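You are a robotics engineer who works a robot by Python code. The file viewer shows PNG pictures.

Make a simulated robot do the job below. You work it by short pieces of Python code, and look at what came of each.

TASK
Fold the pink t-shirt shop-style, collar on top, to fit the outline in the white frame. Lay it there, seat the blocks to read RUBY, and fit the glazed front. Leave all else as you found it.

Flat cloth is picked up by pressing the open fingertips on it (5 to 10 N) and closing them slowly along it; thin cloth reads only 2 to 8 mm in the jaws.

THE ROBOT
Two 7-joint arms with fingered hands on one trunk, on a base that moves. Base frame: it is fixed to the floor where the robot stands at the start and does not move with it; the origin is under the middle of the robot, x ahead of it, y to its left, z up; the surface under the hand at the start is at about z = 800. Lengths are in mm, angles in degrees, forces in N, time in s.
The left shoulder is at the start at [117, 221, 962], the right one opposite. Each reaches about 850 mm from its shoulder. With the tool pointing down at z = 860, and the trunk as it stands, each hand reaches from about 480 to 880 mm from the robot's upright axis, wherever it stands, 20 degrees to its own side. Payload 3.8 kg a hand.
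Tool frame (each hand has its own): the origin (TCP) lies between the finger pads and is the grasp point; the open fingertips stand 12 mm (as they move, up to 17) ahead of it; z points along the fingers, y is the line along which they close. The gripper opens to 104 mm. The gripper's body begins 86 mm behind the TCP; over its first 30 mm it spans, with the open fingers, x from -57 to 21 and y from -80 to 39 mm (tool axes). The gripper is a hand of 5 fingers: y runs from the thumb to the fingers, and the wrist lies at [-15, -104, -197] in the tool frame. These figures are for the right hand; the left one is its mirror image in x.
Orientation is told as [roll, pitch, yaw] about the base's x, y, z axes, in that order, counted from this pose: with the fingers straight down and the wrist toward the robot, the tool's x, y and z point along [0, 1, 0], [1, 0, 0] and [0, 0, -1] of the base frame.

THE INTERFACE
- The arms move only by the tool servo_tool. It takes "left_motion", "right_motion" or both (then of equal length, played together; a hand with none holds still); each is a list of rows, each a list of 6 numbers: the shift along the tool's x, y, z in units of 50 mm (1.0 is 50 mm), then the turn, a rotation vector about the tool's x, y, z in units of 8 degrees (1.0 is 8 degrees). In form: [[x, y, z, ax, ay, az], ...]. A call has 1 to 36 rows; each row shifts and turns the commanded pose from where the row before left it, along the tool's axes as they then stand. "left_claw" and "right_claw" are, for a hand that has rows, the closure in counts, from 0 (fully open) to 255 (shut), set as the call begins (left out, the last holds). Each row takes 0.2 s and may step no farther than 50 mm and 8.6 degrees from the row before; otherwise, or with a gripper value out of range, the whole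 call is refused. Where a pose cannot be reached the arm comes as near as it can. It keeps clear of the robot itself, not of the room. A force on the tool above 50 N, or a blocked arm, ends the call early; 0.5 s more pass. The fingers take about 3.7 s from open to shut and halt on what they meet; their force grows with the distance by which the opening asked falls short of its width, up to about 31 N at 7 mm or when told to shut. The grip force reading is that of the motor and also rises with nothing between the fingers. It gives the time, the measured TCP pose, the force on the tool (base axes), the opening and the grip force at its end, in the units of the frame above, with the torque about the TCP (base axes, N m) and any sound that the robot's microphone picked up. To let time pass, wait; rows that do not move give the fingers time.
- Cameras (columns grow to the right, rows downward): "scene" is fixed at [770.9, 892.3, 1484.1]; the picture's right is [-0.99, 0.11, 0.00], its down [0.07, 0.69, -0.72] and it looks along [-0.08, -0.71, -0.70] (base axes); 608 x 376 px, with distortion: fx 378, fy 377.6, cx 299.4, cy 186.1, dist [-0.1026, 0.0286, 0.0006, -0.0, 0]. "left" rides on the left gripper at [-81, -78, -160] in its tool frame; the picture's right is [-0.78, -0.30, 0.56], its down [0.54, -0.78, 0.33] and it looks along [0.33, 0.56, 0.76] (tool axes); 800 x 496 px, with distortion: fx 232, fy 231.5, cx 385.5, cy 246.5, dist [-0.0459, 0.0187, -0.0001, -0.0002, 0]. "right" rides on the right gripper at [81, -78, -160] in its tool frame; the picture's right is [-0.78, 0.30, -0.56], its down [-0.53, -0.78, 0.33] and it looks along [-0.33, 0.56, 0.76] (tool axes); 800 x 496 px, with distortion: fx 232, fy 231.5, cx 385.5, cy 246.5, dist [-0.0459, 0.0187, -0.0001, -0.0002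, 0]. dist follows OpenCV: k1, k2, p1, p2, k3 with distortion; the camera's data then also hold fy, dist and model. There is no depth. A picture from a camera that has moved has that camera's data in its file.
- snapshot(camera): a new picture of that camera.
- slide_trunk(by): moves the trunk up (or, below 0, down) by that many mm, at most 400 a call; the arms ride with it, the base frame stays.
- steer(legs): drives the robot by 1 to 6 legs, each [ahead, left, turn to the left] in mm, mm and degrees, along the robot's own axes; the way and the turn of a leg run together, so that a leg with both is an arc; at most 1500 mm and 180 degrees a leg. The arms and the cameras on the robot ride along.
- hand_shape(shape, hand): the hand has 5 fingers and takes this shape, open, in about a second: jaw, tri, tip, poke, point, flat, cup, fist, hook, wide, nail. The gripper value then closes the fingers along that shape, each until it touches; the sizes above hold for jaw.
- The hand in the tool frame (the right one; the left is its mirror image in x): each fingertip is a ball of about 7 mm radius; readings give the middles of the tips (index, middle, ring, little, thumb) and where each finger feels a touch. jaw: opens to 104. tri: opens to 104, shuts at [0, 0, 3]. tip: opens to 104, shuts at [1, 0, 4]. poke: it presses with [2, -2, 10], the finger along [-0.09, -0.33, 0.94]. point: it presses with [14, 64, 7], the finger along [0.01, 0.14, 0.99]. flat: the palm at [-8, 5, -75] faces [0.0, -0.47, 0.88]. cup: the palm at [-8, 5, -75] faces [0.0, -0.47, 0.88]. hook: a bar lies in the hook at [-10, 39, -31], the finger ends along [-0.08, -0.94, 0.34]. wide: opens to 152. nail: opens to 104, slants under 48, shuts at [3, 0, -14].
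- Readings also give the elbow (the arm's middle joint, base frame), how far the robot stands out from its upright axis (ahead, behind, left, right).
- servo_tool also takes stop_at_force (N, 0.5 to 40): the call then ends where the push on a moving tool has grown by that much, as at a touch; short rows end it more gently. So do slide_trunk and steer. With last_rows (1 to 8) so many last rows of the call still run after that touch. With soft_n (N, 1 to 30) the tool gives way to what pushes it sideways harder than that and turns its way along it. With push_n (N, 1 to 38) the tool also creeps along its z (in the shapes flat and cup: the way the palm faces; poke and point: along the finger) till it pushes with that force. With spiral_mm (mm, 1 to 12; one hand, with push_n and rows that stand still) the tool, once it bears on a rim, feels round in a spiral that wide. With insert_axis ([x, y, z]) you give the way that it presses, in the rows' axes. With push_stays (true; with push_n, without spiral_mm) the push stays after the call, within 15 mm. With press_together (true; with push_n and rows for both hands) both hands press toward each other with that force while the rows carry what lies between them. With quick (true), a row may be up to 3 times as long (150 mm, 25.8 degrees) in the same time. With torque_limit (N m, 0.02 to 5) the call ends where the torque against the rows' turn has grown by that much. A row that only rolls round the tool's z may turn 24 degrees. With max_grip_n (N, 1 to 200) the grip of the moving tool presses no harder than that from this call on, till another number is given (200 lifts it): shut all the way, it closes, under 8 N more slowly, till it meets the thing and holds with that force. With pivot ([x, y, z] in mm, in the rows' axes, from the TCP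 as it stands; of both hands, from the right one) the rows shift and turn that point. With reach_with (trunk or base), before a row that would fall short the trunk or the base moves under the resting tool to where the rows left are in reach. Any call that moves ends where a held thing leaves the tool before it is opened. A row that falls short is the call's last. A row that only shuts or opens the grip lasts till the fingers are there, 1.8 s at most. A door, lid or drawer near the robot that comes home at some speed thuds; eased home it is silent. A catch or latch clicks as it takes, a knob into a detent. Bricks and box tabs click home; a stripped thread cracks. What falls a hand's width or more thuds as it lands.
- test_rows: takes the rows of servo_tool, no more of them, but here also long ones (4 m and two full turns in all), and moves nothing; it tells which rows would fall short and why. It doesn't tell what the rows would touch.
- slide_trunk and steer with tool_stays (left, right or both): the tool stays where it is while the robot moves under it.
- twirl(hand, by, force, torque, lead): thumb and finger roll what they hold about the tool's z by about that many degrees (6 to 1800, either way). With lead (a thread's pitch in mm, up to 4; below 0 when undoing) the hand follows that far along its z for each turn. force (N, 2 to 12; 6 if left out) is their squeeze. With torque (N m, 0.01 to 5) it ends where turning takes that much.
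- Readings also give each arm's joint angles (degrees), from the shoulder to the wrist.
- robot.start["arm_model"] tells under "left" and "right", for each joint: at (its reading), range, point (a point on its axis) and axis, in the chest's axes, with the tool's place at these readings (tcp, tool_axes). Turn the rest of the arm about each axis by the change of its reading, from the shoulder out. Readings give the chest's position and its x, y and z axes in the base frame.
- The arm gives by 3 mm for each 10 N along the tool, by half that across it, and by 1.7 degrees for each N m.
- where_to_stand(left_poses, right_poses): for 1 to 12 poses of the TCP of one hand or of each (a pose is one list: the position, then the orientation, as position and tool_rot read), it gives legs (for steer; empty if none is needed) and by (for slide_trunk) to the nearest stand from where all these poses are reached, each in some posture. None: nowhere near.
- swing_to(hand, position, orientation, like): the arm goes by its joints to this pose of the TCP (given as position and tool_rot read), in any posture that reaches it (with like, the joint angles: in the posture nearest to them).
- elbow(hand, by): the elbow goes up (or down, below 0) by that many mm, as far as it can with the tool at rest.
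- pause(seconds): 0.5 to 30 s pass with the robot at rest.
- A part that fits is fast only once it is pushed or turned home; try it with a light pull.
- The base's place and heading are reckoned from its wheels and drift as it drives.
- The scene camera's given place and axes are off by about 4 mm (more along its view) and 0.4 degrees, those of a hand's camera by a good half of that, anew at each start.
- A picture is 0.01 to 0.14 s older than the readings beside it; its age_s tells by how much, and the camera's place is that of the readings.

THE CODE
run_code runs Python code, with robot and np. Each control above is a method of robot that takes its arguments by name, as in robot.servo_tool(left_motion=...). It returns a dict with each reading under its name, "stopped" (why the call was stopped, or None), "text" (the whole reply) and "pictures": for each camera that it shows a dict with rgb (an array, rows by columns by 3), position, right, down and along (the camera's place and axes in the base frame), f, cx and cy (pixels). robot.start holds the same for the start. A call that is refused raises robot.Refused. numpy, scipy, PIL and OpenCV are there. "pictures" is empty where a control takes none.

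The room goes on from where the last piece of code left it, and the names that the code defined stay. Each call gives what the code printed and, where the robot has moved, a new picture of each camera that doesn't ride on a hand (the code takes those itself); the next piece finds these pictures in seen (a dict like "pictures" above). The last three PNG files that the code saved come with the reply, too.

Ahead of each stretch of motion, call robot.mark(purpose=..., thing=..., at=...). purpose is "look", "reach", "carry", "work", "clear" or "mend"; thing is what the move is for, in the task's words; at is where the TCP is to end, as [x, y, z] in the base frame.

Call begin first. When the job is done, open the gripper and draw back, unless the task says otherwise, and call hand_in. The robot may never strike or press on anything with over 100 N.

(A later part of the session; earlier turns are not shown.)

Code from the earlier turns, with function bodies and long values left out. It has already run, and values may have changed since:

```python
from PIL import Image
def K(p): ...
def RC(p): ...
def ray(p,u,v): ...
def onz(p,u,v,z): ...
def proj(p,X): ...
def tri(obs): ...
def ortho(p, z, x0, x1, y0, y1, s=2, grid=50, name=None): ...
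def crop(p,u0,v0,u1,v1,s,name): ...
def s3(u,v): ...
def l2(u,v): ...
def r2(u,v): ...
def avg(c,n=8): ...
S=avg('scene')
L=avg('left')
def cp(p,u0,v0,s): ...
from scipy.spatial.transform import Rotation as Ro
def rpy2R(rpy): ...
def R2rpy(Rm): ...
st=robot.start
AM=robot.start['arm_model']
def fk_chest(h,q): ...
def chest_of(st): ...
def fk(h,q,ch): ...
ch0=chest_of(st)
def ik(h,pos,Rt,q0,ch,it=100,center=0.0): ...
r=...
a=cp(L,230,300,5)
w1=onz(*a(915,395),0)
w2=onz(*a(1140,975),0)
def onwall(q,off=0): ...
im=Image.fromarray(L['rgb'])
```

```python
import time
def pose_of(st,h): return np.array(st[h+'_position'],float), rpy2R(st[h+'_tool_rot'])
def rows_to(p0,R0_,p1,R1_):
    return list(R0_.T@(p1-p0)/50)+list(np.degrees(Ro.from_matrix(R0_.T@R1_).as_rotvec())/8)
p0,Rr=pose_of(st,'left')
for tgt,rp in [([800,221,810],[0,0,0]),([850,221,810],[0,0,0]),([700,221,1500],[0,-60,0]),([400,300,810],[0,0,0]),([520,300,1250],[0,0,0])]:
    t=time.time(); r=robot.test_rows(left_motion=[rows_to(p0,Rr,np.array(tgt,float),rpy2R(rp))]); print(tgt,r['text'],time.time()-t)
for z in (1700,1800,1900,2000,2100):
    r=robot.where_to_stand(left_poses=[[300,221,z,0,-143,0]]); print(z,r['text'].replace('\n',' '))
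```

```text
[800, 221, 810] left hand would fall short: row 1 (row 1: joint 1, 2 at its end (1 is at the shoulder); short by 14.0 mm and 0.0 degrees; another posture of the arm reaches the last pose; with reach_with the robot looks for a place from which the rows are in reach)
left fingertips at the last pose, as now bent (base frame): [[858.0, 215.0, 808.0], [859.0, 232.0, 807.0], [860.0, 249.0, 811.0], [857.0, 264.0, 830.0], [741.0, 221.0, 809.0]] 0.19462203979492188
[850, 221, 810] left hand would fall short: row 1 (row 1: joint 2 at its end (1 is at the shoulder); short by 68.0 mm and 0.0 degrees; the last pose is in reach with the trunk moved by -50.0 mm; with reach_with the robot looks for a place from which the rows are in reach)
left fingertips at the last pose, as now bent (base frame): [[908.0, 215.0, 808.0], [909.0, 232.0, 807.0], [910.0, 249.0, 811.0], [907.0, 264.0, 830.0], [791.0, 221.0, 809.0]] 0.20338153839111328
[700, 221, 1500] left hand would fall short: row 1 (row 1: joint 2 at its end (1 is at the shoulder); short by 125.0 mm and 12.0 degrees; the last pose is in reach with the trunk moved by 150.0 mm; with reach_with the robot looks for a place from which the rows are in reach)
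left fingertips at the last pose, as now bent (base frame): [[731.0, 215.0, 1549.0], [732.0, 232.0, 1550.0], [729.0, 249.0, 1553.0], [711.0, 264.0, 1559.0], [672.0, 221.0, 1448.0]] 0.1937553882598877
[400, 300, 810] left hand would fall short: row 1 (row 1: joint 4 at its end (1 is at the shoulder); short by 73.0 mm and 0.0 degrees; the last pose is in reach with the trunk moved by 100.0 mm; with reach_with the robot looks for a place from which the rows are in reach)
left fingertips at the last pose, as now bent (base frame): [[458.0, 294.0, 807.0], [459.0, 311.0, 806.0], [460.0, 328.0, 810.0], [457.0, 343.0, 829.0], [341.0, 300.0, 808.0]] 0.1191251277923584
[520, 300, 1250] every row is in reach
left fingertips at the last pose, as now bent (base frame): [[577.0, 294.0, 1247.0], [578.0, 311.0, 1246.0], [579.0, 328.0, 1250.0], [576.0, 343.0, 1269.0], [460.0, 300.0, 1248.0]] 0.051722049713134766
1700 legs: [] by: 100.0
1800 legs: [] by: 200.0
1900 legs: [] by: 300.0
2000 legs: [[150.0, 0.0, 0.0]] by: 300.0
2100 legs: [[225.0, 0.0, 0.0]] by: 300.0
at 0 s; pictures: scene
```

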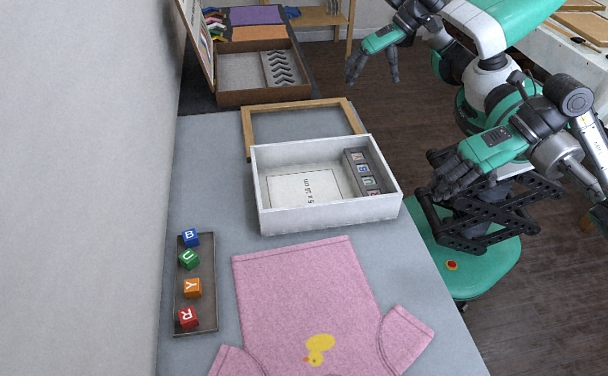

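```python
for force in (None,1640,1700,1800):
    out=[]
    for x in range(680,900,20):
        poses=[[x,221,810,0,0,0]]+([[300,221,force,0,-143,0]] if force else [])
        r=robot.where_to_stand(left_poses=poses); out.append((x,r['legs'],r['by']))
    print(force,out)
```

```text
None [(680, [], 0.0), (700, [], 0.0), (720, [], 0.0), (740, [[75.0, 0.0, 0.0]], 0.0), (760, [[75.0, 0.0, 0.0]], 0.0), (780, [[75.0, 0.0, 0.0]], 0.0), (800, [[75.0, 0.0, 0.0]], 0.0), (820, [[150.0, 0.0, 0.0]], 0.0), (840, [[150.0, 0.0, 0.0]], 0.0), (860, [[150.0, 0.0, 0.0]], 0.0), (880, [[225.0, 0.0, 0.0]], 0.0)]
1640 [(680, [], 0.0), (700, [], 0.0), (720, [], 0.0), (740, [[75.0, 0.0, 0.0]], 0.0), (760, [[75.0, 0.0, 0.0]], 0.0), (780, [[75.0, 0.0, 0.0]], 0.0), (800, [[75.0, 0.0, 0.0]], 0.0), (820, [[150.0, 0.0, 0.0]], 0.0), (840, [[150.0, 0.0, 0.0]], 0.0), (860, [[150.0, 0.0, 0.0]], 0.0), (880, [[225.0, 0.0, 0.0]], 0.0)]
1700 [(680, [[75.0, 0.0, 0.0]], 100.0), (700, [[75.0, 0.0, 0.0]], 100.0), (720, [[75.0, 0.0, 0.0]], 100.0), (740, [[75.0, 0.0, 0.0]], 100.0), (760, [[150.0, 0.0, 0.0]], 100.0), (780, [[150.0, 0.0, 0.0]], 100.0), (800, [[150.0, 0.0, 0.0]], 100.0), (820, [[150.0, 0.0, 0.0]], 100.0), (840, [[150.0, 0.0, 0.0]], 0.0), (860, [[150.0, 0.0, 0.0]], 0.0), (880, [[150.0, 0.0, 0.0], [0.0, 0.0, -15.0]], 100.0)]
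1800 [(680, [[75.0, 0.0, 0.0]], 200.0), (700, [[75.0, 0.0, 0.0]], 100.0), (720, [[75.0, 0.0, 0.0]], 100.0), (740, [[75.0, 0.0, 0.0]], 100.0), (760, [[150.0, 0.0, 0.0]], 100.0), (780, [[150.0, 0.0, 0.0]], 100.0), (800, [[150.0, 0.0, 0.0]], 100.0), (820, [[150.0, 0.0, 0.0]], 100.0), (840, [[150.0, 0.0, 0.0], [0.0, 0.0, -15.0]], 100.0), (860, [[150.0, 0.0, 0.0], [0.0, 0.0, -15.0]], 100.0), (880, [[150.0, 0.0, 0.0], [0.0, 0.0, -15.0]], 100.0)]
at 0 s; pictures: scene
```

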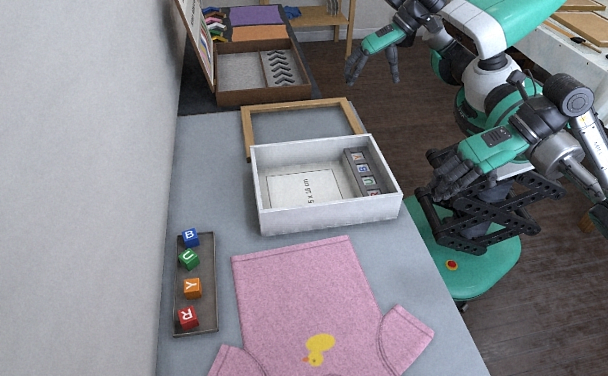

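```python
def chest_at(x,y,hd,by):
    # rough trunk model
    bow={0:22.3,50:10,100:0,150:0,200:0,-50:35}[by]
    Rz=Ro.from_euler('z',hd,degrees=True).as_matrix(); Rb=Ro.from_euler('y',bow,degrees=True).as_matrix()
    c=np.array([211*np.sin(np.radians(bow)),0,962+by+40*np.sin(np.radians(bow))])
    return Rz@c+np.array([x,y,0]),Rz@Rb
HC=np.array([734,383.]); eu=np.array([-0.142,0.990]); ev=np.array([0.990,0.142])
def SH(u,v,z=810): q=HC+u*eu+v*ev; return np.array([q[0],q[1],z])
keys={'left':[(SH(235,-185),8),(SH(235,185),8),(SH(235,20,1020),8),(SH(315,55),-82),(SH(25,55),-82)],
      'right':[(SH(35,-118),20),(SH(35,118),8),(SH(35,20,950),8),(SH(315,-55),98),(SH(25,-55),98)]}
qn=[60,50,-50,90,-90,60,-100]
def best_ik(h,pos,Rt,ch,seeds=None):
    lo,hi=np.array(AM[h]['range']).T; res=[]
    for s in seeds or ([60,40,-40,90,-90,80,-100],[60,40,-40,90,90,-80,60],[20,30,0,90,0,-60,0],[100,50,-70,90,60,-80,30]):
        q,ep,er,el=ik(h,pos,Rt,s,ch,it=40,center=0.15)
        res.append((ep+er*5>2, -np.min(np.minimum(q-lo,hi-q)),q,ep,el))
    res.sort(key=lambda t:(t[0],t[1])); return res[0]
for by,x,y,hd in [(0,130,340,8),(0,110,340,15),(50,170,340,8),(100,200,340,4),(150,200,350,4)]:
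    ch=chest_at(x,y,hd,by); print('---',by,x,y,hd)
    for h in keys:
        for pos,yaw in keys[h]:
            f,m,q,ep,el=best_ik(h,pos,rpy2R([0,0,yaw]),ch); print(h,pos.round(0),yaw,'FAIL %.0f'%ep if f else 'ok',round(-m),q.round(0),el.round(0))
```

```text
--- 0 130 340 8
left [517. 589. 810.] 8 FAIL 68 1 [  79.   82.  -44.  143. -115.   86. -111.] [236. 867. 947.]
left [884. 642. 810.] 8 ok 44 [104.  28. -65.  59.  55. -71.  28.] [467. 723. 936.]
left [ 720.  618. 1020.] 8 ok 24 [ 137.   47.  -80.   91.  -98.   91. -136.] [ 385.  794. 1059.]
left [744. 703. 810.] -82 ok 20 [105.  42. -66.  54. 111. -95. -76.] [422. 783. 946.]
left [785. 416. 810.] -82 ok 34 [104.  14. -64.  56.  98. -81. -50.] [495. 658. 933.]
right [612. 401. 810.] 20 ok 16 [ 124.   37.  -92.  128. -116.   82.  -98.] [ 542.   23. 1011.]
right [846. 434. 810.] 8 ok 39 [ 120.   16.  -95.   70. -113.   70. -120.] [ 567.  128. 1001.]
right [749. 420. 950.] 8 ok 29 [ 135.   23.  -88.   88. -103.   86. -114.] [ 544.   88. 1073.]
right [635. 687. 810.] 98 ok 5 [111. -18. -77.  46.  98. -66. -30.] [527. 289. 964.]
right [676. 400. 810.] 98 ok 38 [ 98.  35. -64.  96.  99. -77. -33.] [544.  29. 910.]
--- 0 110 340 15
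left [517. 589. 810.] 8 FAIL 6 1 [ 109.   66.  -76.  143. -117.   85. -109.] [241. 867. 960.]
left [884. 642. 810.] 8 ok 24 [110.   3. -64.  26.  56. -64.  15.] [452. 649. 965.]
left [ 720.  618. 1020.] 8 ok 28 [ 136.   32.  -81.   79.  -98.   87. -140.] [ 362.  772. 1073.]
left [744. 703. 810.] -82 ok 14 [ 113.   14.  -64.   16.  102. -100.  -91.] [434. 701. 977.]
left [785. 416. 810.] -82 ok 7 [114. -16. -62.  11.  99. -84. -71.] [457. 554. 983.]
right [612. 401. 810.] 20 ok 13 [ 121.   48.  -90.  131. -118.   84. -100.] [539.  23. 995.]
right [846. 434. 810.] 8 ok 44 [ 120.   27.  -94.   75. -115.   71. -120.] [570. 126. 995.]
right [749. 420. 950.] 8 ok 27 [ 135.   33.  -88.   92. -104.   88. -115.] [ 547.   89. 1063.]
right [635. 687. 810.] 98 ok 17 [107.  -6. -71.  55.  90. -69. -26.] [543. 286. 944.]
right [676. 400. 810.] 98 ok 38 [ 95.  45. -61.  98. 101. -77. -33.] [540.  31. 911.]
--- 50 170 340 8
left [517. 589. 810.] 8 FAIL 84 1 [  52.   86.  -43.  143. -127.   78. -110.] [216. 862. 997.]
left [884. 642. 810.] 8 ok 49 [ 88.  29. -67.  59.  54. -66.  29.] [461. 721. 966.]
left [ 720.  618. 1020.] 8 ok 29 [ 122.   51.  -83.   98. -100.   86. -134.] [ 373.  803. 1091.]
left [744. 703. 810.] -82 ok 23 [ 87.  42. -65.  53. 109. -92. -80.] [418. 777. 973.]
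left [785. 416. 810.] -82 ok 37 [ 87.  15. -65.  57.  97. -78. -53.] [489. 657. 959.]
right [612. 401. 810.] 20 ok 16 [ 108.   35.  -98.  128. -124.   78.  -94.] [ 547.   25. 1046.]
right [846. 434. 810.] 8 ok 37 [ 105.   14.  -99.   70. -116.   65. -116.] [ 568.  128. 1033.]
right [749. 420. 950.] 8 ok 34 [ 121.   23.  -93.   92. -105.   81. -110.] [ 547.   80. 1112.]
right [635. 687. 810.] 98 ok 4 [ 94. -19. -80.  44.  96. -62. -33.] [522. 289. 990.]
right [676. 400. 810.] 98 ok 43 [ 81.  35. -67.  96.  96. -72. -35.] [539.  23. 940.]
--- 100 200 340 4
left [517. 589. 810.] 8 FAIL 101 1 [  21.   97.  -38.  143. -139.   66. -101.] [ 219.  856. 1087.]
left [884. 642. 810.] 8 ok 54 [ 73.  35. -69.  62.  54. -61.  32.] [460. 726. 999.]
left [ 720.  618. 1020.] 8 ok 31 [ 105.   60.  -82.  105. -105.   84. -131.] [ 371.  813. 1109.]
left [744. 703. 810.] -82 ok 27 [ 70.  48. -62.  55. 108. -88. -83.] [ 416.  776. 1001.]
left [785. 416. 810.] -82 ok 41 [ 71.  21. -65.  61.  95. -74. -55.] [489. 662. 983.]
right [612. 401. 810.] 20 ok 22 [  94.   28. -104.  122. -131.   73.  -92.] [ 533.   29. 1076.]
right [846. 434. 810.] 8 ok 28 [ 77.   5. -79.  59.  45. -69.  54.] [ 542.  146. 1003.]
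right [749. 420. 950.] 8 ok 39 [ 107.   17.  -96.   89. -109.   76. -108.] [ 534.   82. 1144.]
right [635. 687. 810.] 98 FAIL 168 1 [  86.   -3.  -99.   52.  -80.   45. -171.] [ 540.  188. 1039.]
right [676. 400. 810.] 98 ok 46 [ 68.  27. -70.  88.  94. -69. -41.] [518.  30. 970.]
--- 150 200 350 4
left [517. 589. 810.] 8 FAIL 67 1 [  31.   86.  -60.  143. -154.   70.  -99.] [ 240.  865. 1081.]
left [884. 642. 810.] 8 ok 56 [ 69.  33. -70.  59.  51. -56.  34.] [ 460.  726. 1028.]
left [ 720.  618. 1020.] 8 ok 34 [  96.   61.  -80.  109. -111.   81. -128.] [ 372.  826. 1135.]
left [744. 703. 810.] -82 ok 31 [ 64.  46. -60.  54. 106. -84. -85.] [ 417.  778. 1029.]
left [785. 416. 810.] -82 ok 42 [ 67.  19. -65.  57.  93. -70. -58.] [ 486.  659. 1012.]
right [612. 401. 810.] 20 ok 23 [  89.   29. -108.  121. -139.   70.  -91.] [ 532.   35. 1098.]
right [846. 434. 810.] 8 ok 29 [ 72.   6. -79.  59.  40. -65.  54.] [ 535.  152. 1026.]
right [749. 420. 950.] 8 ok 42 [ 102.   20.  -98.   93. -114.   73. -105.] [ 539.   81. 1168.]
right [635. 687. 810.] 98 FAIL 153 1 [  78.   -3.  -92.   53.  -95.   45. -171.] [ 535.  197. 1052.]
right [676. 400. 810.] 98 ok 49 [ 63.  28. -71.  87.  91. -66. -45.] [508.  35. 998.]
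at 0 s; pictures: none, as the robot has not moved
```

```python
keys={'left':[(SH(239,-175),[0,0,8]),(SH(239,0,1000),[0,0,8]),(SH(239,20,820),[0,30,8]),(SH(239,-175,1250),[0,-30,8])],
      'right':[(SH(35,-125),[0,0,20]),(SH(35,0,950),[0,0,14]),(SH(35,-45,820),[0,30,8]),(SH(35,-125,1200),[0,-30,8])]}
print(rpy2R([0,30,0]).round(2))
for by,x,y,hd in [(0,50,340,8),(0,60,350,12),(150,130,350,8),(200,130,360,8)]:
    ch=chest_at(x,y,hd,by); print('---',by,x,y,hd)
    for h in keys:
        for pos,rp in keys[h]:
            for sd in ([[100,50,-70,90,-90,80,-100]],[[100,50,-70,90,90,-80,60]]):
                f,m,q,ep,el=best_ik(h,pos,rpy2R(rp),ch,sd); print(h,pos.round(0),rp,'FAIL %.0f'%ep if f else 'ok',round(-m),q.round(0),el.round(0))
```

```text
[[ 0.    0.87 -0.5 ]
 [ 1.    0.    0.  ]
 [ 0.   -0.5  -0.87]]
--- 0 50 340 8
left [527. 595. 810.] [0, 0, 8] ok 8 [ 112.   70.  -81.  136. -117.   81. -113.] [223. 855. 967.]
left [527. 595. 810.] [0, 0, 8] ok 8 [107.  70. -75. 136.  62. -83.  66.] [225. 854. 957.]
left [ 700.  620. 1000.] [0, 0, 8] ok 30 [ 135.   39.  -83.   78. -100.   85. -141.] [ 334.  767. 1059.]
left [ 700.  620. 1000.] [0, 0, 8] ok 26 [130.  39. -76.  78.  75. -89.  38.] [ 343.  766. 1043.]
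left [720. 622. 820.] [0, 30, 8] ok 14 [ 121.   21.  -91.   42.  -88.   90. -158.] [ 403.  688. 1002.]
left [720. 622. 820.] [0, 30, 8] ok 23 [118.  20. -85.  42.  86. -92.  22.] [404. 688. 994.]
left [ 527.  595. 1250.] [0, -30, 8] ok 14 [ 154.   46.  -62.   98. -106.  101. -134.] [ 263.  787. 1120.]
left [ 527.  595. 1250.] [0, -30, 8] ok 11 [ 151.   44.  -57.   98.   71. -104.   45.] [ 275.  783. 1115.]
right [605. 400. 810.] [0, 0, 20] ok 29 [ 122.   36.  -92.  115. -116.   76. -109.] [ 464.   24. 1003.]
right [605. 400. 810.] [0, 0, 20] ok 29 [113.  36. -84. 115.  60. -82.  68.] [468.  26. 971.]
right [729. 418. 950.] [0, 0, 14] ok 35 [ 132.   20.  -87.   74. -102.   80. -130.] [ 471.  104. 1061.]
right [729. 418. 950.] [0, 0, 14] ok 30 [126.  19. -78.  74.  70. -85.  48.] [ 479.  108. 1037.]
right [684. 411. 820.] [0, 30, 8] ok 26 [ 123.   12.  -93.   59.  -86.   89. -133.] [ 485.  145. 1014.]
right [684. 411. 820.] [0, 30, 8] ok 23 [120.  12. -89.  60.  90. -92.  47.] [ 487.  145. 1003.]
right [ 605.  400. 1200.] [0, -30, 8] ok 16 [ 154.   24.  -74.   92. -113.   96. -117.] [ 411.   75. 1153.]
right [ 605.  400. 1200.] [0, -30, 8] ok 15 [ 149.   22.  -67.   92.   62. -100.   61.] [ 426.   84. 1138.]
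--- 0 60 350 12
left [527. 595. 810.] [0, 0, 8] ok 10 [ 116.   63.  -85.  134. -117.   81. -111.] [234. 864. 975.]
left [527. 595. 810.] [0, 0, 8] ok 10 [110.  62. -78. 134.  61. -84.  68.] [236. 863. 961.]
left [ 700.  620. 1000.] [0, 0, 8] ok 31 [ 135.   33.  -84.   77.  -99.   84. -140.] [ 334.  773. 1066.]
left [ 700.  620. 1000.] [0, 0, 8] ok 27 [130.  32. -76.  77.  75. -88.  39.] [ 343.  771. 1049.]
left [720. 622. 820.] [0, 30, 8] ok 14 [ 120.   13.  -91.   39.  -88.   90. -158.] [ 403.  687. 1003.]
left [720. 622. 820.] [0, 30, 8] ok 23 [118.  13. -85.  39.  86. -92.  21.] [404. 687. 995.]
left [ 527.  595. 1250.] [0, -30, 8] ok 16 [ 154.   41.  -62.   97. -105.   99. -132.] [ 256.  795. 1130.]
left [ 527.  595. 1250.] [0, -30, 8] ok 13 [ 151.   40.  -57.   97.   72. -102.   47.] [ 268.  792. 1123.]
right [605. 400. 810.] [0, 0, 20] ok 22 [ 121.   45.  -91.  122. -117.   79. -108.] [479.  23. 996.]
right [605. 400. 810.] [0, 0, 20] ok 22 [113.  45. -83. 122.  60. -83.  70.] [481.  24. 970.]
right [729. 418. 950.] [0, 0, 14] ok 33 [ 133.   30.  -87.   84. -103.   82. -127.] [ 491.   94. 1057.]
right [729. 418. 950.] [0, 0, 14] ok 29 [127.  29. -79.  84.  71. -86.  52.] [ 498.   98. 1036.]
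right [684. 411. 820.] [0, 30, 8] ok 25 [ 124.   23.  -94.   72.  -86.   90. -128.] [ 507.  128. 1015.]
right [684. 411. 820.] [0, 30, 8] ok 23 [121.  23. -89.  72.  91. -92.  52.] [ 509.  128. 1004.]
right [ 605.  400. 1200.] [0, -30, 8] ok 15 [ 155.   30.  -73.   97. -112.   99. -116.] [ 433.   77. 1148.]
right [ 605.  400. 1200.] [0, -30, 8] ok 12 [ 150.   29.  -68.   97.   64. -103.   63.] [ 445.   85. 1137.]
--- 150 130 350 8
left [527. 595. 810.] [0, 0, 8] ok 11 [  72.   69.  -93.  133. -144.   68. -104.] [ 225.  852. 1071.]
left [527. 595. 810.] [0, 0, 8] ok 11 [ 61.  69. -81. 133.  35. -70.  73.] [ 218.  850. 1053.]
left [ 700.  620. 1000.] [0, 0, 8] ok 41 [ 101.   48.  -91.   94. -109.   71. -131.] [ 322.  800. 1155.]
left [ 700.  620. 1000.] [0, 0, 8] ok 39 [ 93.  48. -80.  94.  66. -76.  48.] [ 327.  799. 1129.]
left [720. 622. 820.] [0, 30, 8] ok 16 [  85.   22.  -93.   45.  -93.   76. -156.] [ 404.  696. 1084.]
left [720. 622. 820.] [0, 30, 8] ok 35 [ 80.  22. -82.  45.  78. -80.  23.] [ 402.  695. 1068.]
left [ 527.  595. 1250.] [0, -30, 8] ok 16 [ 128.   66.  -74.  128. -106.   88. -119.] [ 213.  842. 1207.]
left [ 527.  595. 1250.] [0, -30, 8] ok 16 [124.  65. -71. 128.  73. -90.  61.] [ 218.  842. 1203.]
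right [605. 400. 810.] [0, 0, 20] ok 27 [  88.   34. -105.  113. -137.   66.  -98.] [ 475.   34. 1093.]
right [605. 400. 810.] [0, 0, 20] ok 31 [ 70.  36. -87. 113.  37. -74.  71.] [ 458.   26. 1026.]
right [729. 418. 950.] [0, 0, 14] ok 47 [ 101.   24.  -98.   86. -112.   67. -118.] [ 485.   83. 1159.]
right [729. 418. 950.] [0, 0, 14] ok 40 [ 90.  24. -85.  86.  59. -75.  58.] [ 489.   83. 1116.]
right [684. 411. 820.] [0, 30, 8] ok 36 [  86.   13.  -96.   61.  -95.   77. -130.] [ 493.  142. 1089.]
right [684. 411. 820.] [0, 30, 8] ok 34 [ 82.  13. -88.  61.  77. -81.  49.] [ 490.  140. 1070.]
right [ 605.  400. 1200.] [0, -30, 8] ok 27 [ 133.   33.  -93.  117. -116.   85.  -94.] [ 410.   31. 1288.]
right [ 605.  400. 1200.] [0, -30, 8] ok 26 [127.  33. -87. 117.  61. -89.  84.] [ 425.   33. 1270.]
--- 200 130 360 8
left [527. 595. 810.] [0, 0, 8] ok 11 [  68.   65.  -97.  129. -153.   65.  -99.] [ 240.  853. 1102.]
left [527. 595. 810.] [0, 0, 8] ok 15 [ 54.  65. -82. 129.  26. -67.  76.] [ 226.  851. 1076.]
left [ 700.  620. 1000.] [0, 0, 8] ok 46 [  97.   48.  -93.   96. -114.   68. -126.] [ 325.  809. 1186.]
left [ 700.  620. 1000.] [0, 0, 8] ok 42 [ 87.  47. -80.  96.  60. -73.  51.] [ 328.  808. 1154.]
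left [720. 622. 820.] [0, 30, 8] ok 15 [  80.   19.  -94.   41.  -94.   72. -157.] [ 407.  689. 1110.]
left [720. 622. 820.] [0, 30, 8] ok 39 [ 75.  19. -81.  41.  75. -76.  22.] [ 404.  688. 1093.]
left [ 527.  595. 1250.] [0, -30, 8] ok 8 [ 123.   69.  -76.  136. -111.   86. -113.] [ 209.  858. 1241.]
left [ 527.  595. 1250.] [0, -30, 8] ok 8 [119.  68. -72. 136.  68. -88.  67.] [ 215.  858. 1235.]
right [605. 400. 810.] [0, 0, 20] ok 20 [  82.   34. -107.  110. -144.   62.  -97.] [ 470.   42. 1116.]
right [605. 400. 810.] [0, 0, 20] ok 34 [ 62.  36. -86. 110.  30. -70.  70.] [ 442.   30. 1044.]
right [729. 418. 950.] [0, 0, 14] ok 46 [  96.   26. -100.   87. -118.   64. -115.] [ 486.   85. 1185.]
right [729. 418. 950.] [0, 0, 14] ok 43 [ 83.  26. -84.  87.  53. -72.  59.] [ 485.   83. 1134.]
right [684. 411. 820.] [0, 30, 8] ok 36 [  81.   13.  -96.   60.  -99.   73. -131.] [ 489.  150. 1112.]
right [684. 411. 820.] [0, 30, 8] ok 36 [ 75.  13. -87.  60.  72. -78.  48.] [ 485.  148. 1090.]
right [ 605.  400. 1200.] [0, -30, 8] ok 20 [ 129.   36.  -97.  124. -121.   85.  -88.] [ 417.   29. 1321.]
right [ 605.  400. 1200.] [0, -30, 8] ok 20 [122.  36. -89. 124.  55. -89.  88.] [ 434.   30. 1296.]
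at 0 s; pictures: none, as the robot has not moved
```

```python
from scipy.interpolate import CubicSpline, PchipInterpolator
from scipy.spatial.transform import Slerp, RotationSpline
ST=dict(robot.start)
def upd(r,show=True):
    global ST
    for k,v in r.items():
        if k not in('pictures',): ST[k]=v
    if show:
        print('t',r.get('time_s'),'stopped:',r.get('stopped'))
        for h in('left','right'):
            print(' ',h,r.get(h+'_position'),r.get(h+'_tool_rot'),'F',r.get(h+'_force'),'gap',r.get(h+'_finger_gap'),'gf',r.get(h+'_grasp_force'),'el',r.get(h+'_elbow'),'q',r.get(h+'_joint angles'))
        known=set(robot.start.keys())
        ex={k:v for k,v in r.items() if k not in known}
        if ex: print(' extra',ex)
    return r
def cur(h): return pose_of(ST,h)
def mkrows(h,poses,start=None):
    p,Rm=start or cur(h); rows=[]
    for q,Rq in poses:
        rows.append([float(x) for x in rows_to(p,Rm,np.array(q,float),Rq)]); p,Rm=np.array(q,float),Rq
    return rows
def ease(t): return t*t*(3-2*t)
def spline(h,keys,n,start=None,ez=0.6,w=None):
    """keys: list of (pos,rpy or R); n rows; smooth path through keys"""
    p0,R0_=start or cur(h)
    Ps=np.array([p0]+[np.array(k[0],float) for k in keys]); Rs=[R0_]+[k[1] if np.ndim(k[1])==2 else rpy2R(k[1]) for k in keys]
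    rot=Ro.from_matrix(np.array(Rs))
    if w is None:
        d=np.linalg.norm(np.diff(Ps,axis=0),axis=1); da=np.degrees((rot[:-1].inv()*rot[1:]).magnitude())*5.8
        w=np.maximum(np.maximum(d,da),1e-3)
    s=np.r_[0,np.cumsum(w)]; s=s/s[-1]
    f=PchipInterpolator(s,Ps); sl=Slerp(s,rot)
    t=np.arange(1,n+1)/n; t=np.clip(ez*ease(t)+(1-ez)*t,0,1)
    return [(f(x),sl([x]).as_matrix()[0]) for x in t]
def go(left=None,right=None,test=False,show=True,**kw):
    a={}
    if left is not None: a['left_motion']=mkrows('left',left)
    if right is not None: a['right_motion']=mkrows('right',right)
    if test:
        r=robot.test_rows(**a); print(r['text'])
        for k,v in a.items(): v=np.array(v); print(k,'max step',(np.linalg.norm(v[:,:3],axis=1).max()*50).round(1),(np.linalg.norm(v[:,3:],axis=1).max()*8).round(1))
        return r
    return upd(robot.servo_tool(**a,**kw),show)
def claw(mm): return int(round(np.clip(255*(1-mm/104),0,255)))
tg={'right':(np.array([561,2,945.]),[0,0,30],[110,38,-82,112,62,-82,45]),'left':(np.array([511,206,945.]),[0,0,-8],[125,60,-80,125,65,-90,55])}
for h,(pos,rp,sd) in tg.items():
    q,ep,er,el=ik(h,pos,rpy2R(rp),sd,ch0,it=40,center=0.15); print(h,q.round(0),ep,el.round(0))
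    q0=np.array(ST[h+'_joint angles'])
    for t in np.linspace(0,1,9):
        p,Rm,pts,_=fk(h,q0+(q-q0)*t,ch0); print('  ',p.round(0),'el',pts[3].round(0),'wr',pts[5].round(0))
```

```text
right [124.  32. -73. 103.  80. -82.  42.] 2.282117371273686e-13 [ 372. -352. 1024.]
   [ 494.   66. 1024.] el [ 343. -266. 1144.] wr [ 391.   51. 1222.]
   [ 427.  158. 1029.] el [ 351. -277. 1130.] wr [ 403.   37. 1215.]
   [ 381.  218. 1103.] el [ 358. -288. 1116.] wr [ 416.   23. 1208.]
   [ 399.  231. 1201.] el [ 364. -299. 1101.] wr [ 428.    9. 1199.]
   [ 479.  203. 1260.] el [ 368. -310. 1086.] wr [ 439.   -5. 1189.]
   [ 577.  153. 1241.] el [ 371. -321. 1070.] wr [ 450.  -20. 1179.]
   [ 639.  100. 1153.] el [ 373. -331. 1055.] wr [ 460.  -34. 1167.]
   [ 632.   50. 1037.] el [ 373. -342. 1040.] wr [ 470.  -49. 1155.]
   [561.   2. 945.] el [ 372. -352. 1024.] wr [ 478.  -63. 1142.]
left [124.  68. -68. 124.  84. -90.  47.] 1.632702903446565e-13 [246. 482. 999.]
   [ 411.  433. 1010.] el [ 88. 513. 967.] wr [ 305.  448. 1206.]
   [421. 428. 987.] el [ 93. 513. 945.] wr [ 315.  456. 1182.]
   [438. 411. 967.] el [108. 512. 925.] wr [ 332.  454. 1159.]
   [458. 380. 953.] el [131. 510. 910.] wr [ 354.  439. 1142.]
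   [478. 339. 946.] el [161. 506. 904.] wr [ 377.  409. 1133.]
   [494. 293. 946.] el [192. 500. 911.] wr [ 397.  367. 1133.]
   [503. 250. 947.] el [220. 494. 931.] wr [ 408.  319. 1137.]
   [508. 219. 947.] el [239. 488. 962.] wr [ 412.  273. 1141.]
   [511. 206. 945.] el [246. 482. 999.] wr [ 410.  235. 1142.]
at 0 s; pictures: none, as the robot has not moved
```

```python
robot.mark(purpose='reach',thing='pink t-shirt',at=[561,2,945])
r=upd(robot.swing_to(hand='right',position=[561,2,945],orientation=[0,0,30],like=[124,32,-73,103,80,-82,42]))
print(r['text'][:300])
robot.mark(purpose='reach',thing='pink t-shirt',at=[511,206,945])
r=upd(robot.swing_to(hand='left',position=[511,206,945],orientation=[0,0,-8],like=[124,68,-68,124,84,-90,47]))
print(r['text'])
```

```text
t 4.7 stopped: None
  left [411.0, 433.3, 1008.9] [0.0, -0.3, 0.1] F [0.0, 0.0, 0.1] gap 103.6 gf 0.0 el [87.9, 512.9, 966.9] q [-48.1, 79.9, 119.3, 115.4, 97.9, -99.5, 16.8]
  right [560.7, 2.3, 944.7] [0.0, 0.2, 30.0] F [0.0, 0.1, -0.1] gap 104.0 gf 0.1 el [376.1, -348.1, 1015.1] q [121.6, 31.2, -70.5, 102.8, 78.6, -84.6, 42.0]
time_s: 4.7
left_position: [411.0, 433.3, 1008.9]
left_tool_rot: [0.0, -0.3, 0.1]
left_force: [0.0, 0.0, 0.1]
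left_wrist_torque: [0.01, 0.0, 0.0]
left_finger_gap: 103.6
left_grasp_force: 0.0
left_shape: jaw
left_fingertips: [[-5.8, 58.3, 3.5], [10.7, 59.1, 3.8], [28.5, 59.8, -0.4], [43.1, 57.1, -19.
t 10.2 stopped: None
  left [511.3, 206.6, 944.9] [-0.2, 0.0, -7.9] F [-0.1, 0.1, -0.2] gap 103.6 gf 0.0 el [247.9, 481.8, 994.0] q [121.4, 68.0, -65.1, 124.1, 83.9, -90.8, 47.4]
  right [561.2, 2.1, 944.5] [-0.1, 0.2, 30.0] F [-0.2, 0.3, -0.2] gap 104.0 gf 0.0 el [377.0, -348.0, 1013.0] q [121.5, 31.1, -70.0, 102.8, 78.4, -85.0, 41.8]
time_s: 10.2
left_position: [511.3, 206.6, 944.9]
left_tool_rot: [-0.2, 0.0, -7.9]
left_force: [-0.1, 0.1, -0.2]
left_wrist_torque: [-0.02, -0.02, -0.01]
left_finger_gap: 103.6
left_grasp_force: 0.0
left_shape: jaw
left_fingertips: [[-5.8, 58.3, 3.5], [10.7, 59.1, 3.8], [28.5, 59.8, -0.4], [43.1, 57.1, -19.1], [0.6, -58.9, 1.9]]
left_joint angles: [121.4, 68.0, -65.1, 124.1, 83.9, -90.8, 47.4]
left_elbow: [247.9, 481.8, 994.0]
right_position: [561.2, 2.1, 944.5]
right_tool_rot: [-0.1, 0.2, 30.0]
right_force: [-0.2, 0.3, -0.2]
right_wrist_torque: [-0.03, -0.03, -0.02]
right_finger_gap: 104.0
right_grasp_force: 0.0
right_shape: jaw
right_fingertips: [[5.7, 58.2, 3.2], [-11.0, 58.5, 4.3], [-27.6, 60.3, -0.3], [-42.8, 57.2, -18.5], [0.4, -58.7, 2.0]]
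right_joint angles: [121.5, 31.1, -70.0, 102.8, 78.4, -85.0, 41.8]
right_elbow: [377.0, -348.0, 1013.0]
trunk travel left (down, up): [-69.0, 387.0]
robot x, y, heading: [1.3, 2.5, -0.0]
stands out: [640.0, 320.0, 550.0, 420.0]
chest position: [80.7, 0.1, 975.8]
chest axes: [[0.9247, -0.0001, -0.3808], [0.0001, 1.0, -0.0001], [0.3808, 0.0001, 0.9247]]
at 10 s; pictures: scene
```

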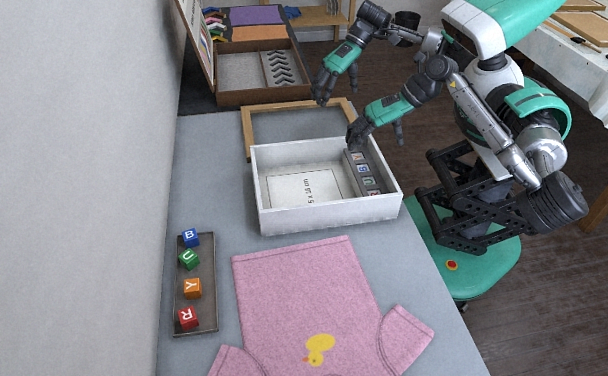

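```python
def show(p,name,s=2):
    im=Image.fromarray(p['rgb']); im.resize((int(im.width*s),int(im.height*s)),Image.BICUBIC).save(name)
S1=avg('scene',4);L1=avg('left',4);R1=avg('right',4); ST1=dict(ST)
show(L1,'a.png');show(R1,'b.png')
crop(S1,290,0,470,170,8,'c.png')
```

```text
at 10 s; pictures: a.png, b.png, c.png
```

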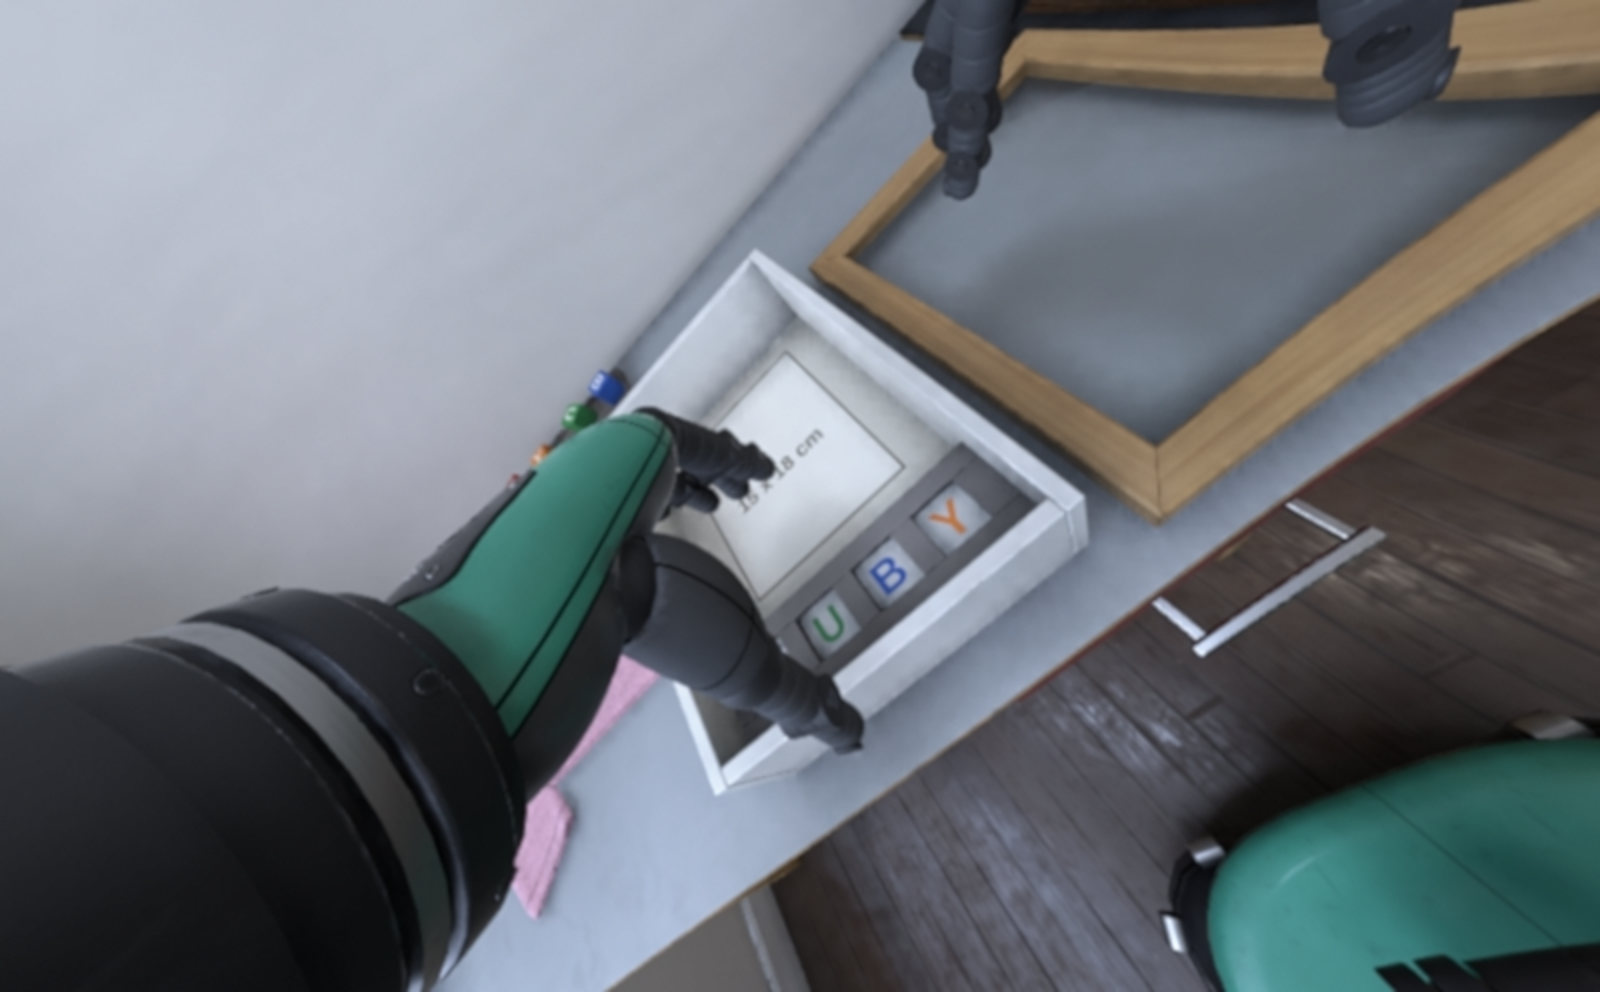

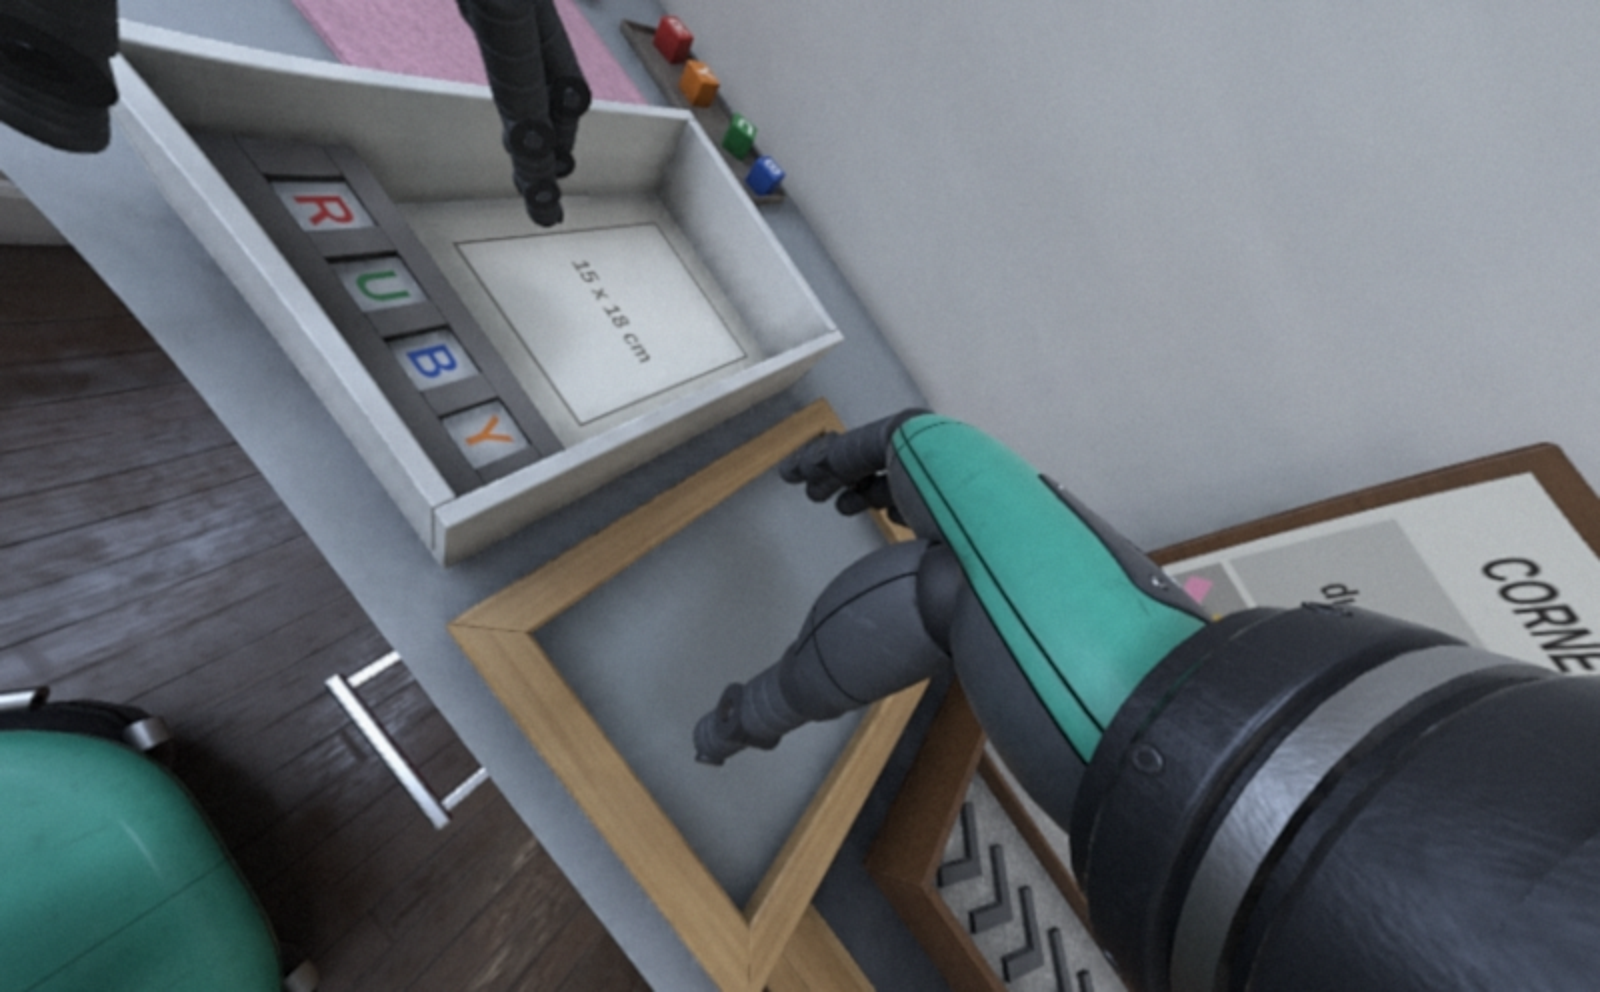

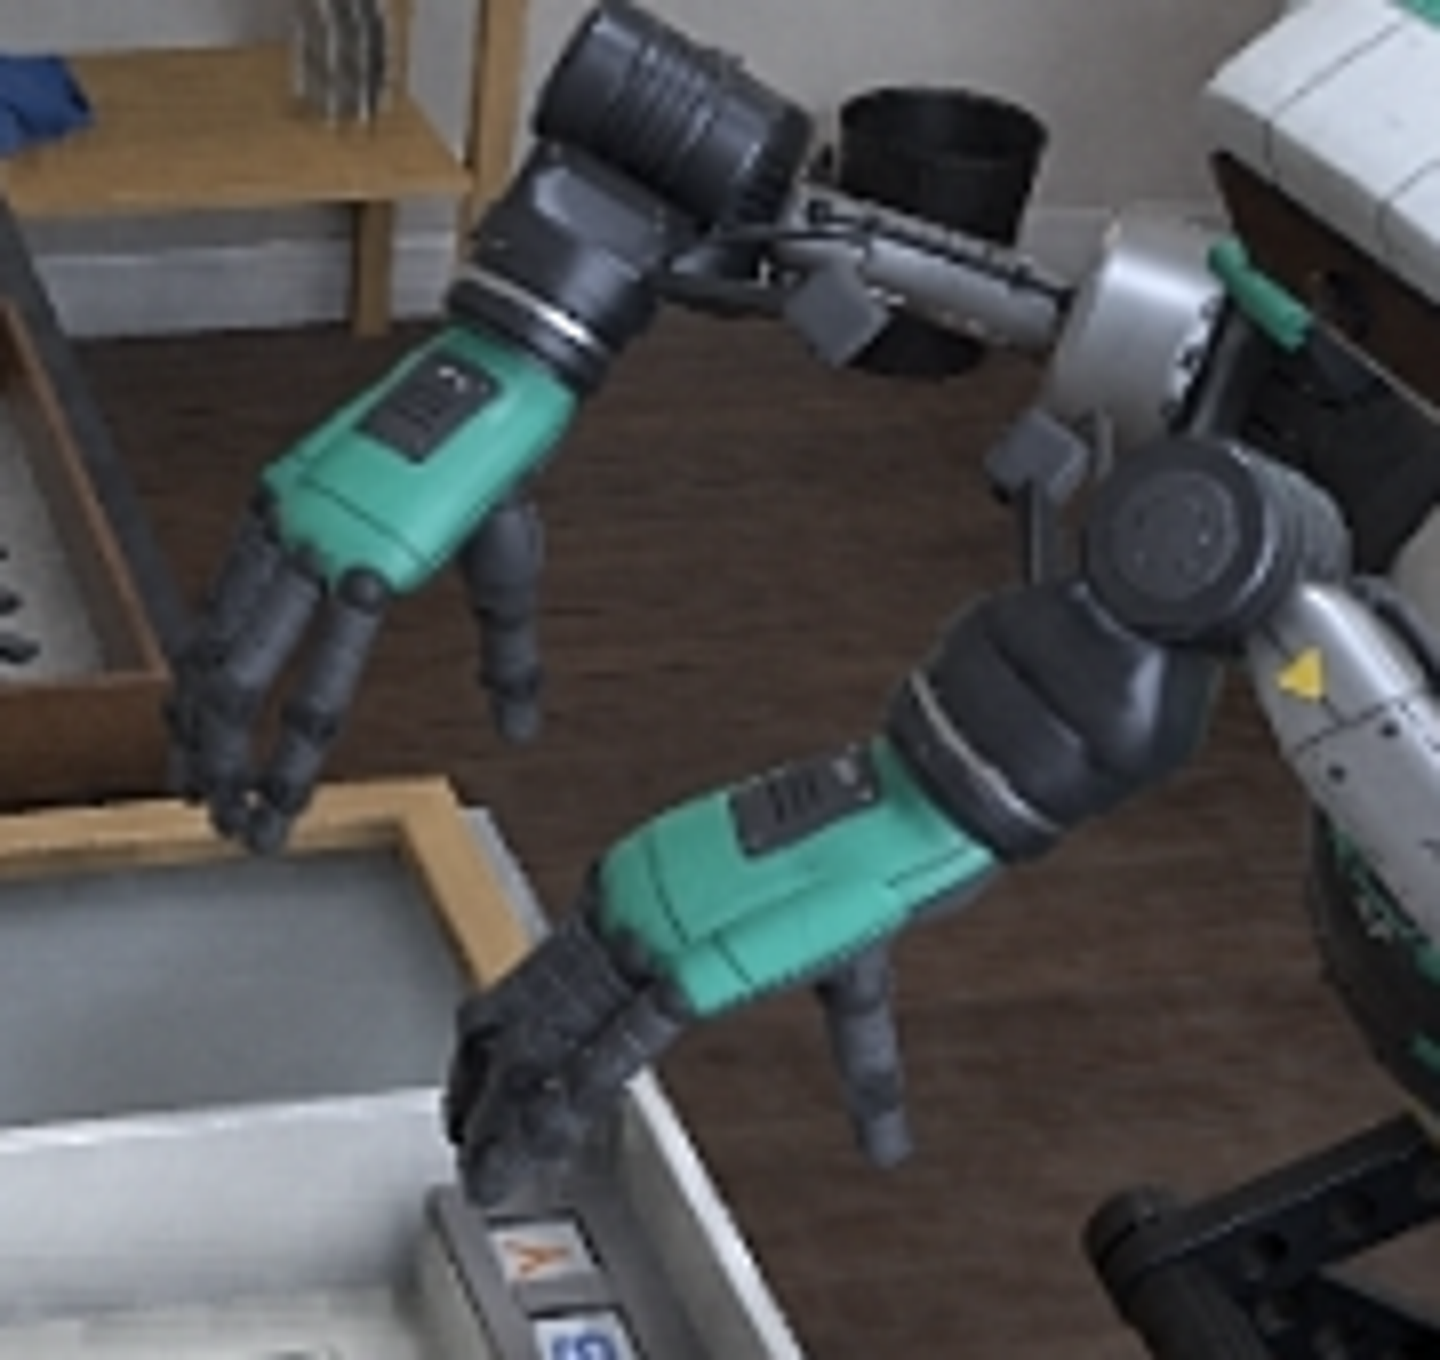

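```python
robot.mark(purpose='reach',thing='pink t-shirt',at=[527,595,945])
r=upd(robot.steer(legs=[[66,314,8]]))
print(r['robot x, y, heading'],r['stands out'])
S2=avg('scene',4);L2=avg('left',4);R2=avg('right',4); ST2=dict(ST)
show(L2,'a.png');show(R2,'b.png')
im=np.hstack([ortho(p,801,400,1000,300,800,1.3) for p in (S2,L2,R2)]); Image.fromarray(im).save('c.png')
```

```text
t 12.9 stopped: None
  left [520.6, 594.7, 944.8] [-0.2, 0.0, 0.4] F [0.3, 0.0, 0.0] gap 103.6 gf 0.0 el [220.9, 830.2, 993.9] q [121.3, 67.9, -65.1, 124.1, 83.9, -90.8, 47.5]
  right [599.0, 400.4, 944.5] [-0.1, 0.2, 38.3] F [0.1, 0.1, -0.2] gap 104.0 gf 0.1 el [467.3, 27.9, 1013.0] q [121.5, 31.0, -70.0, 102.8, 78.4, -85.0, 41.8]
[42.5, 316.7, 8.3] [640.0, 370.0, 550.0, 420.0]
at 13 s; pictures: scene, a.png, b.png, c.png
```

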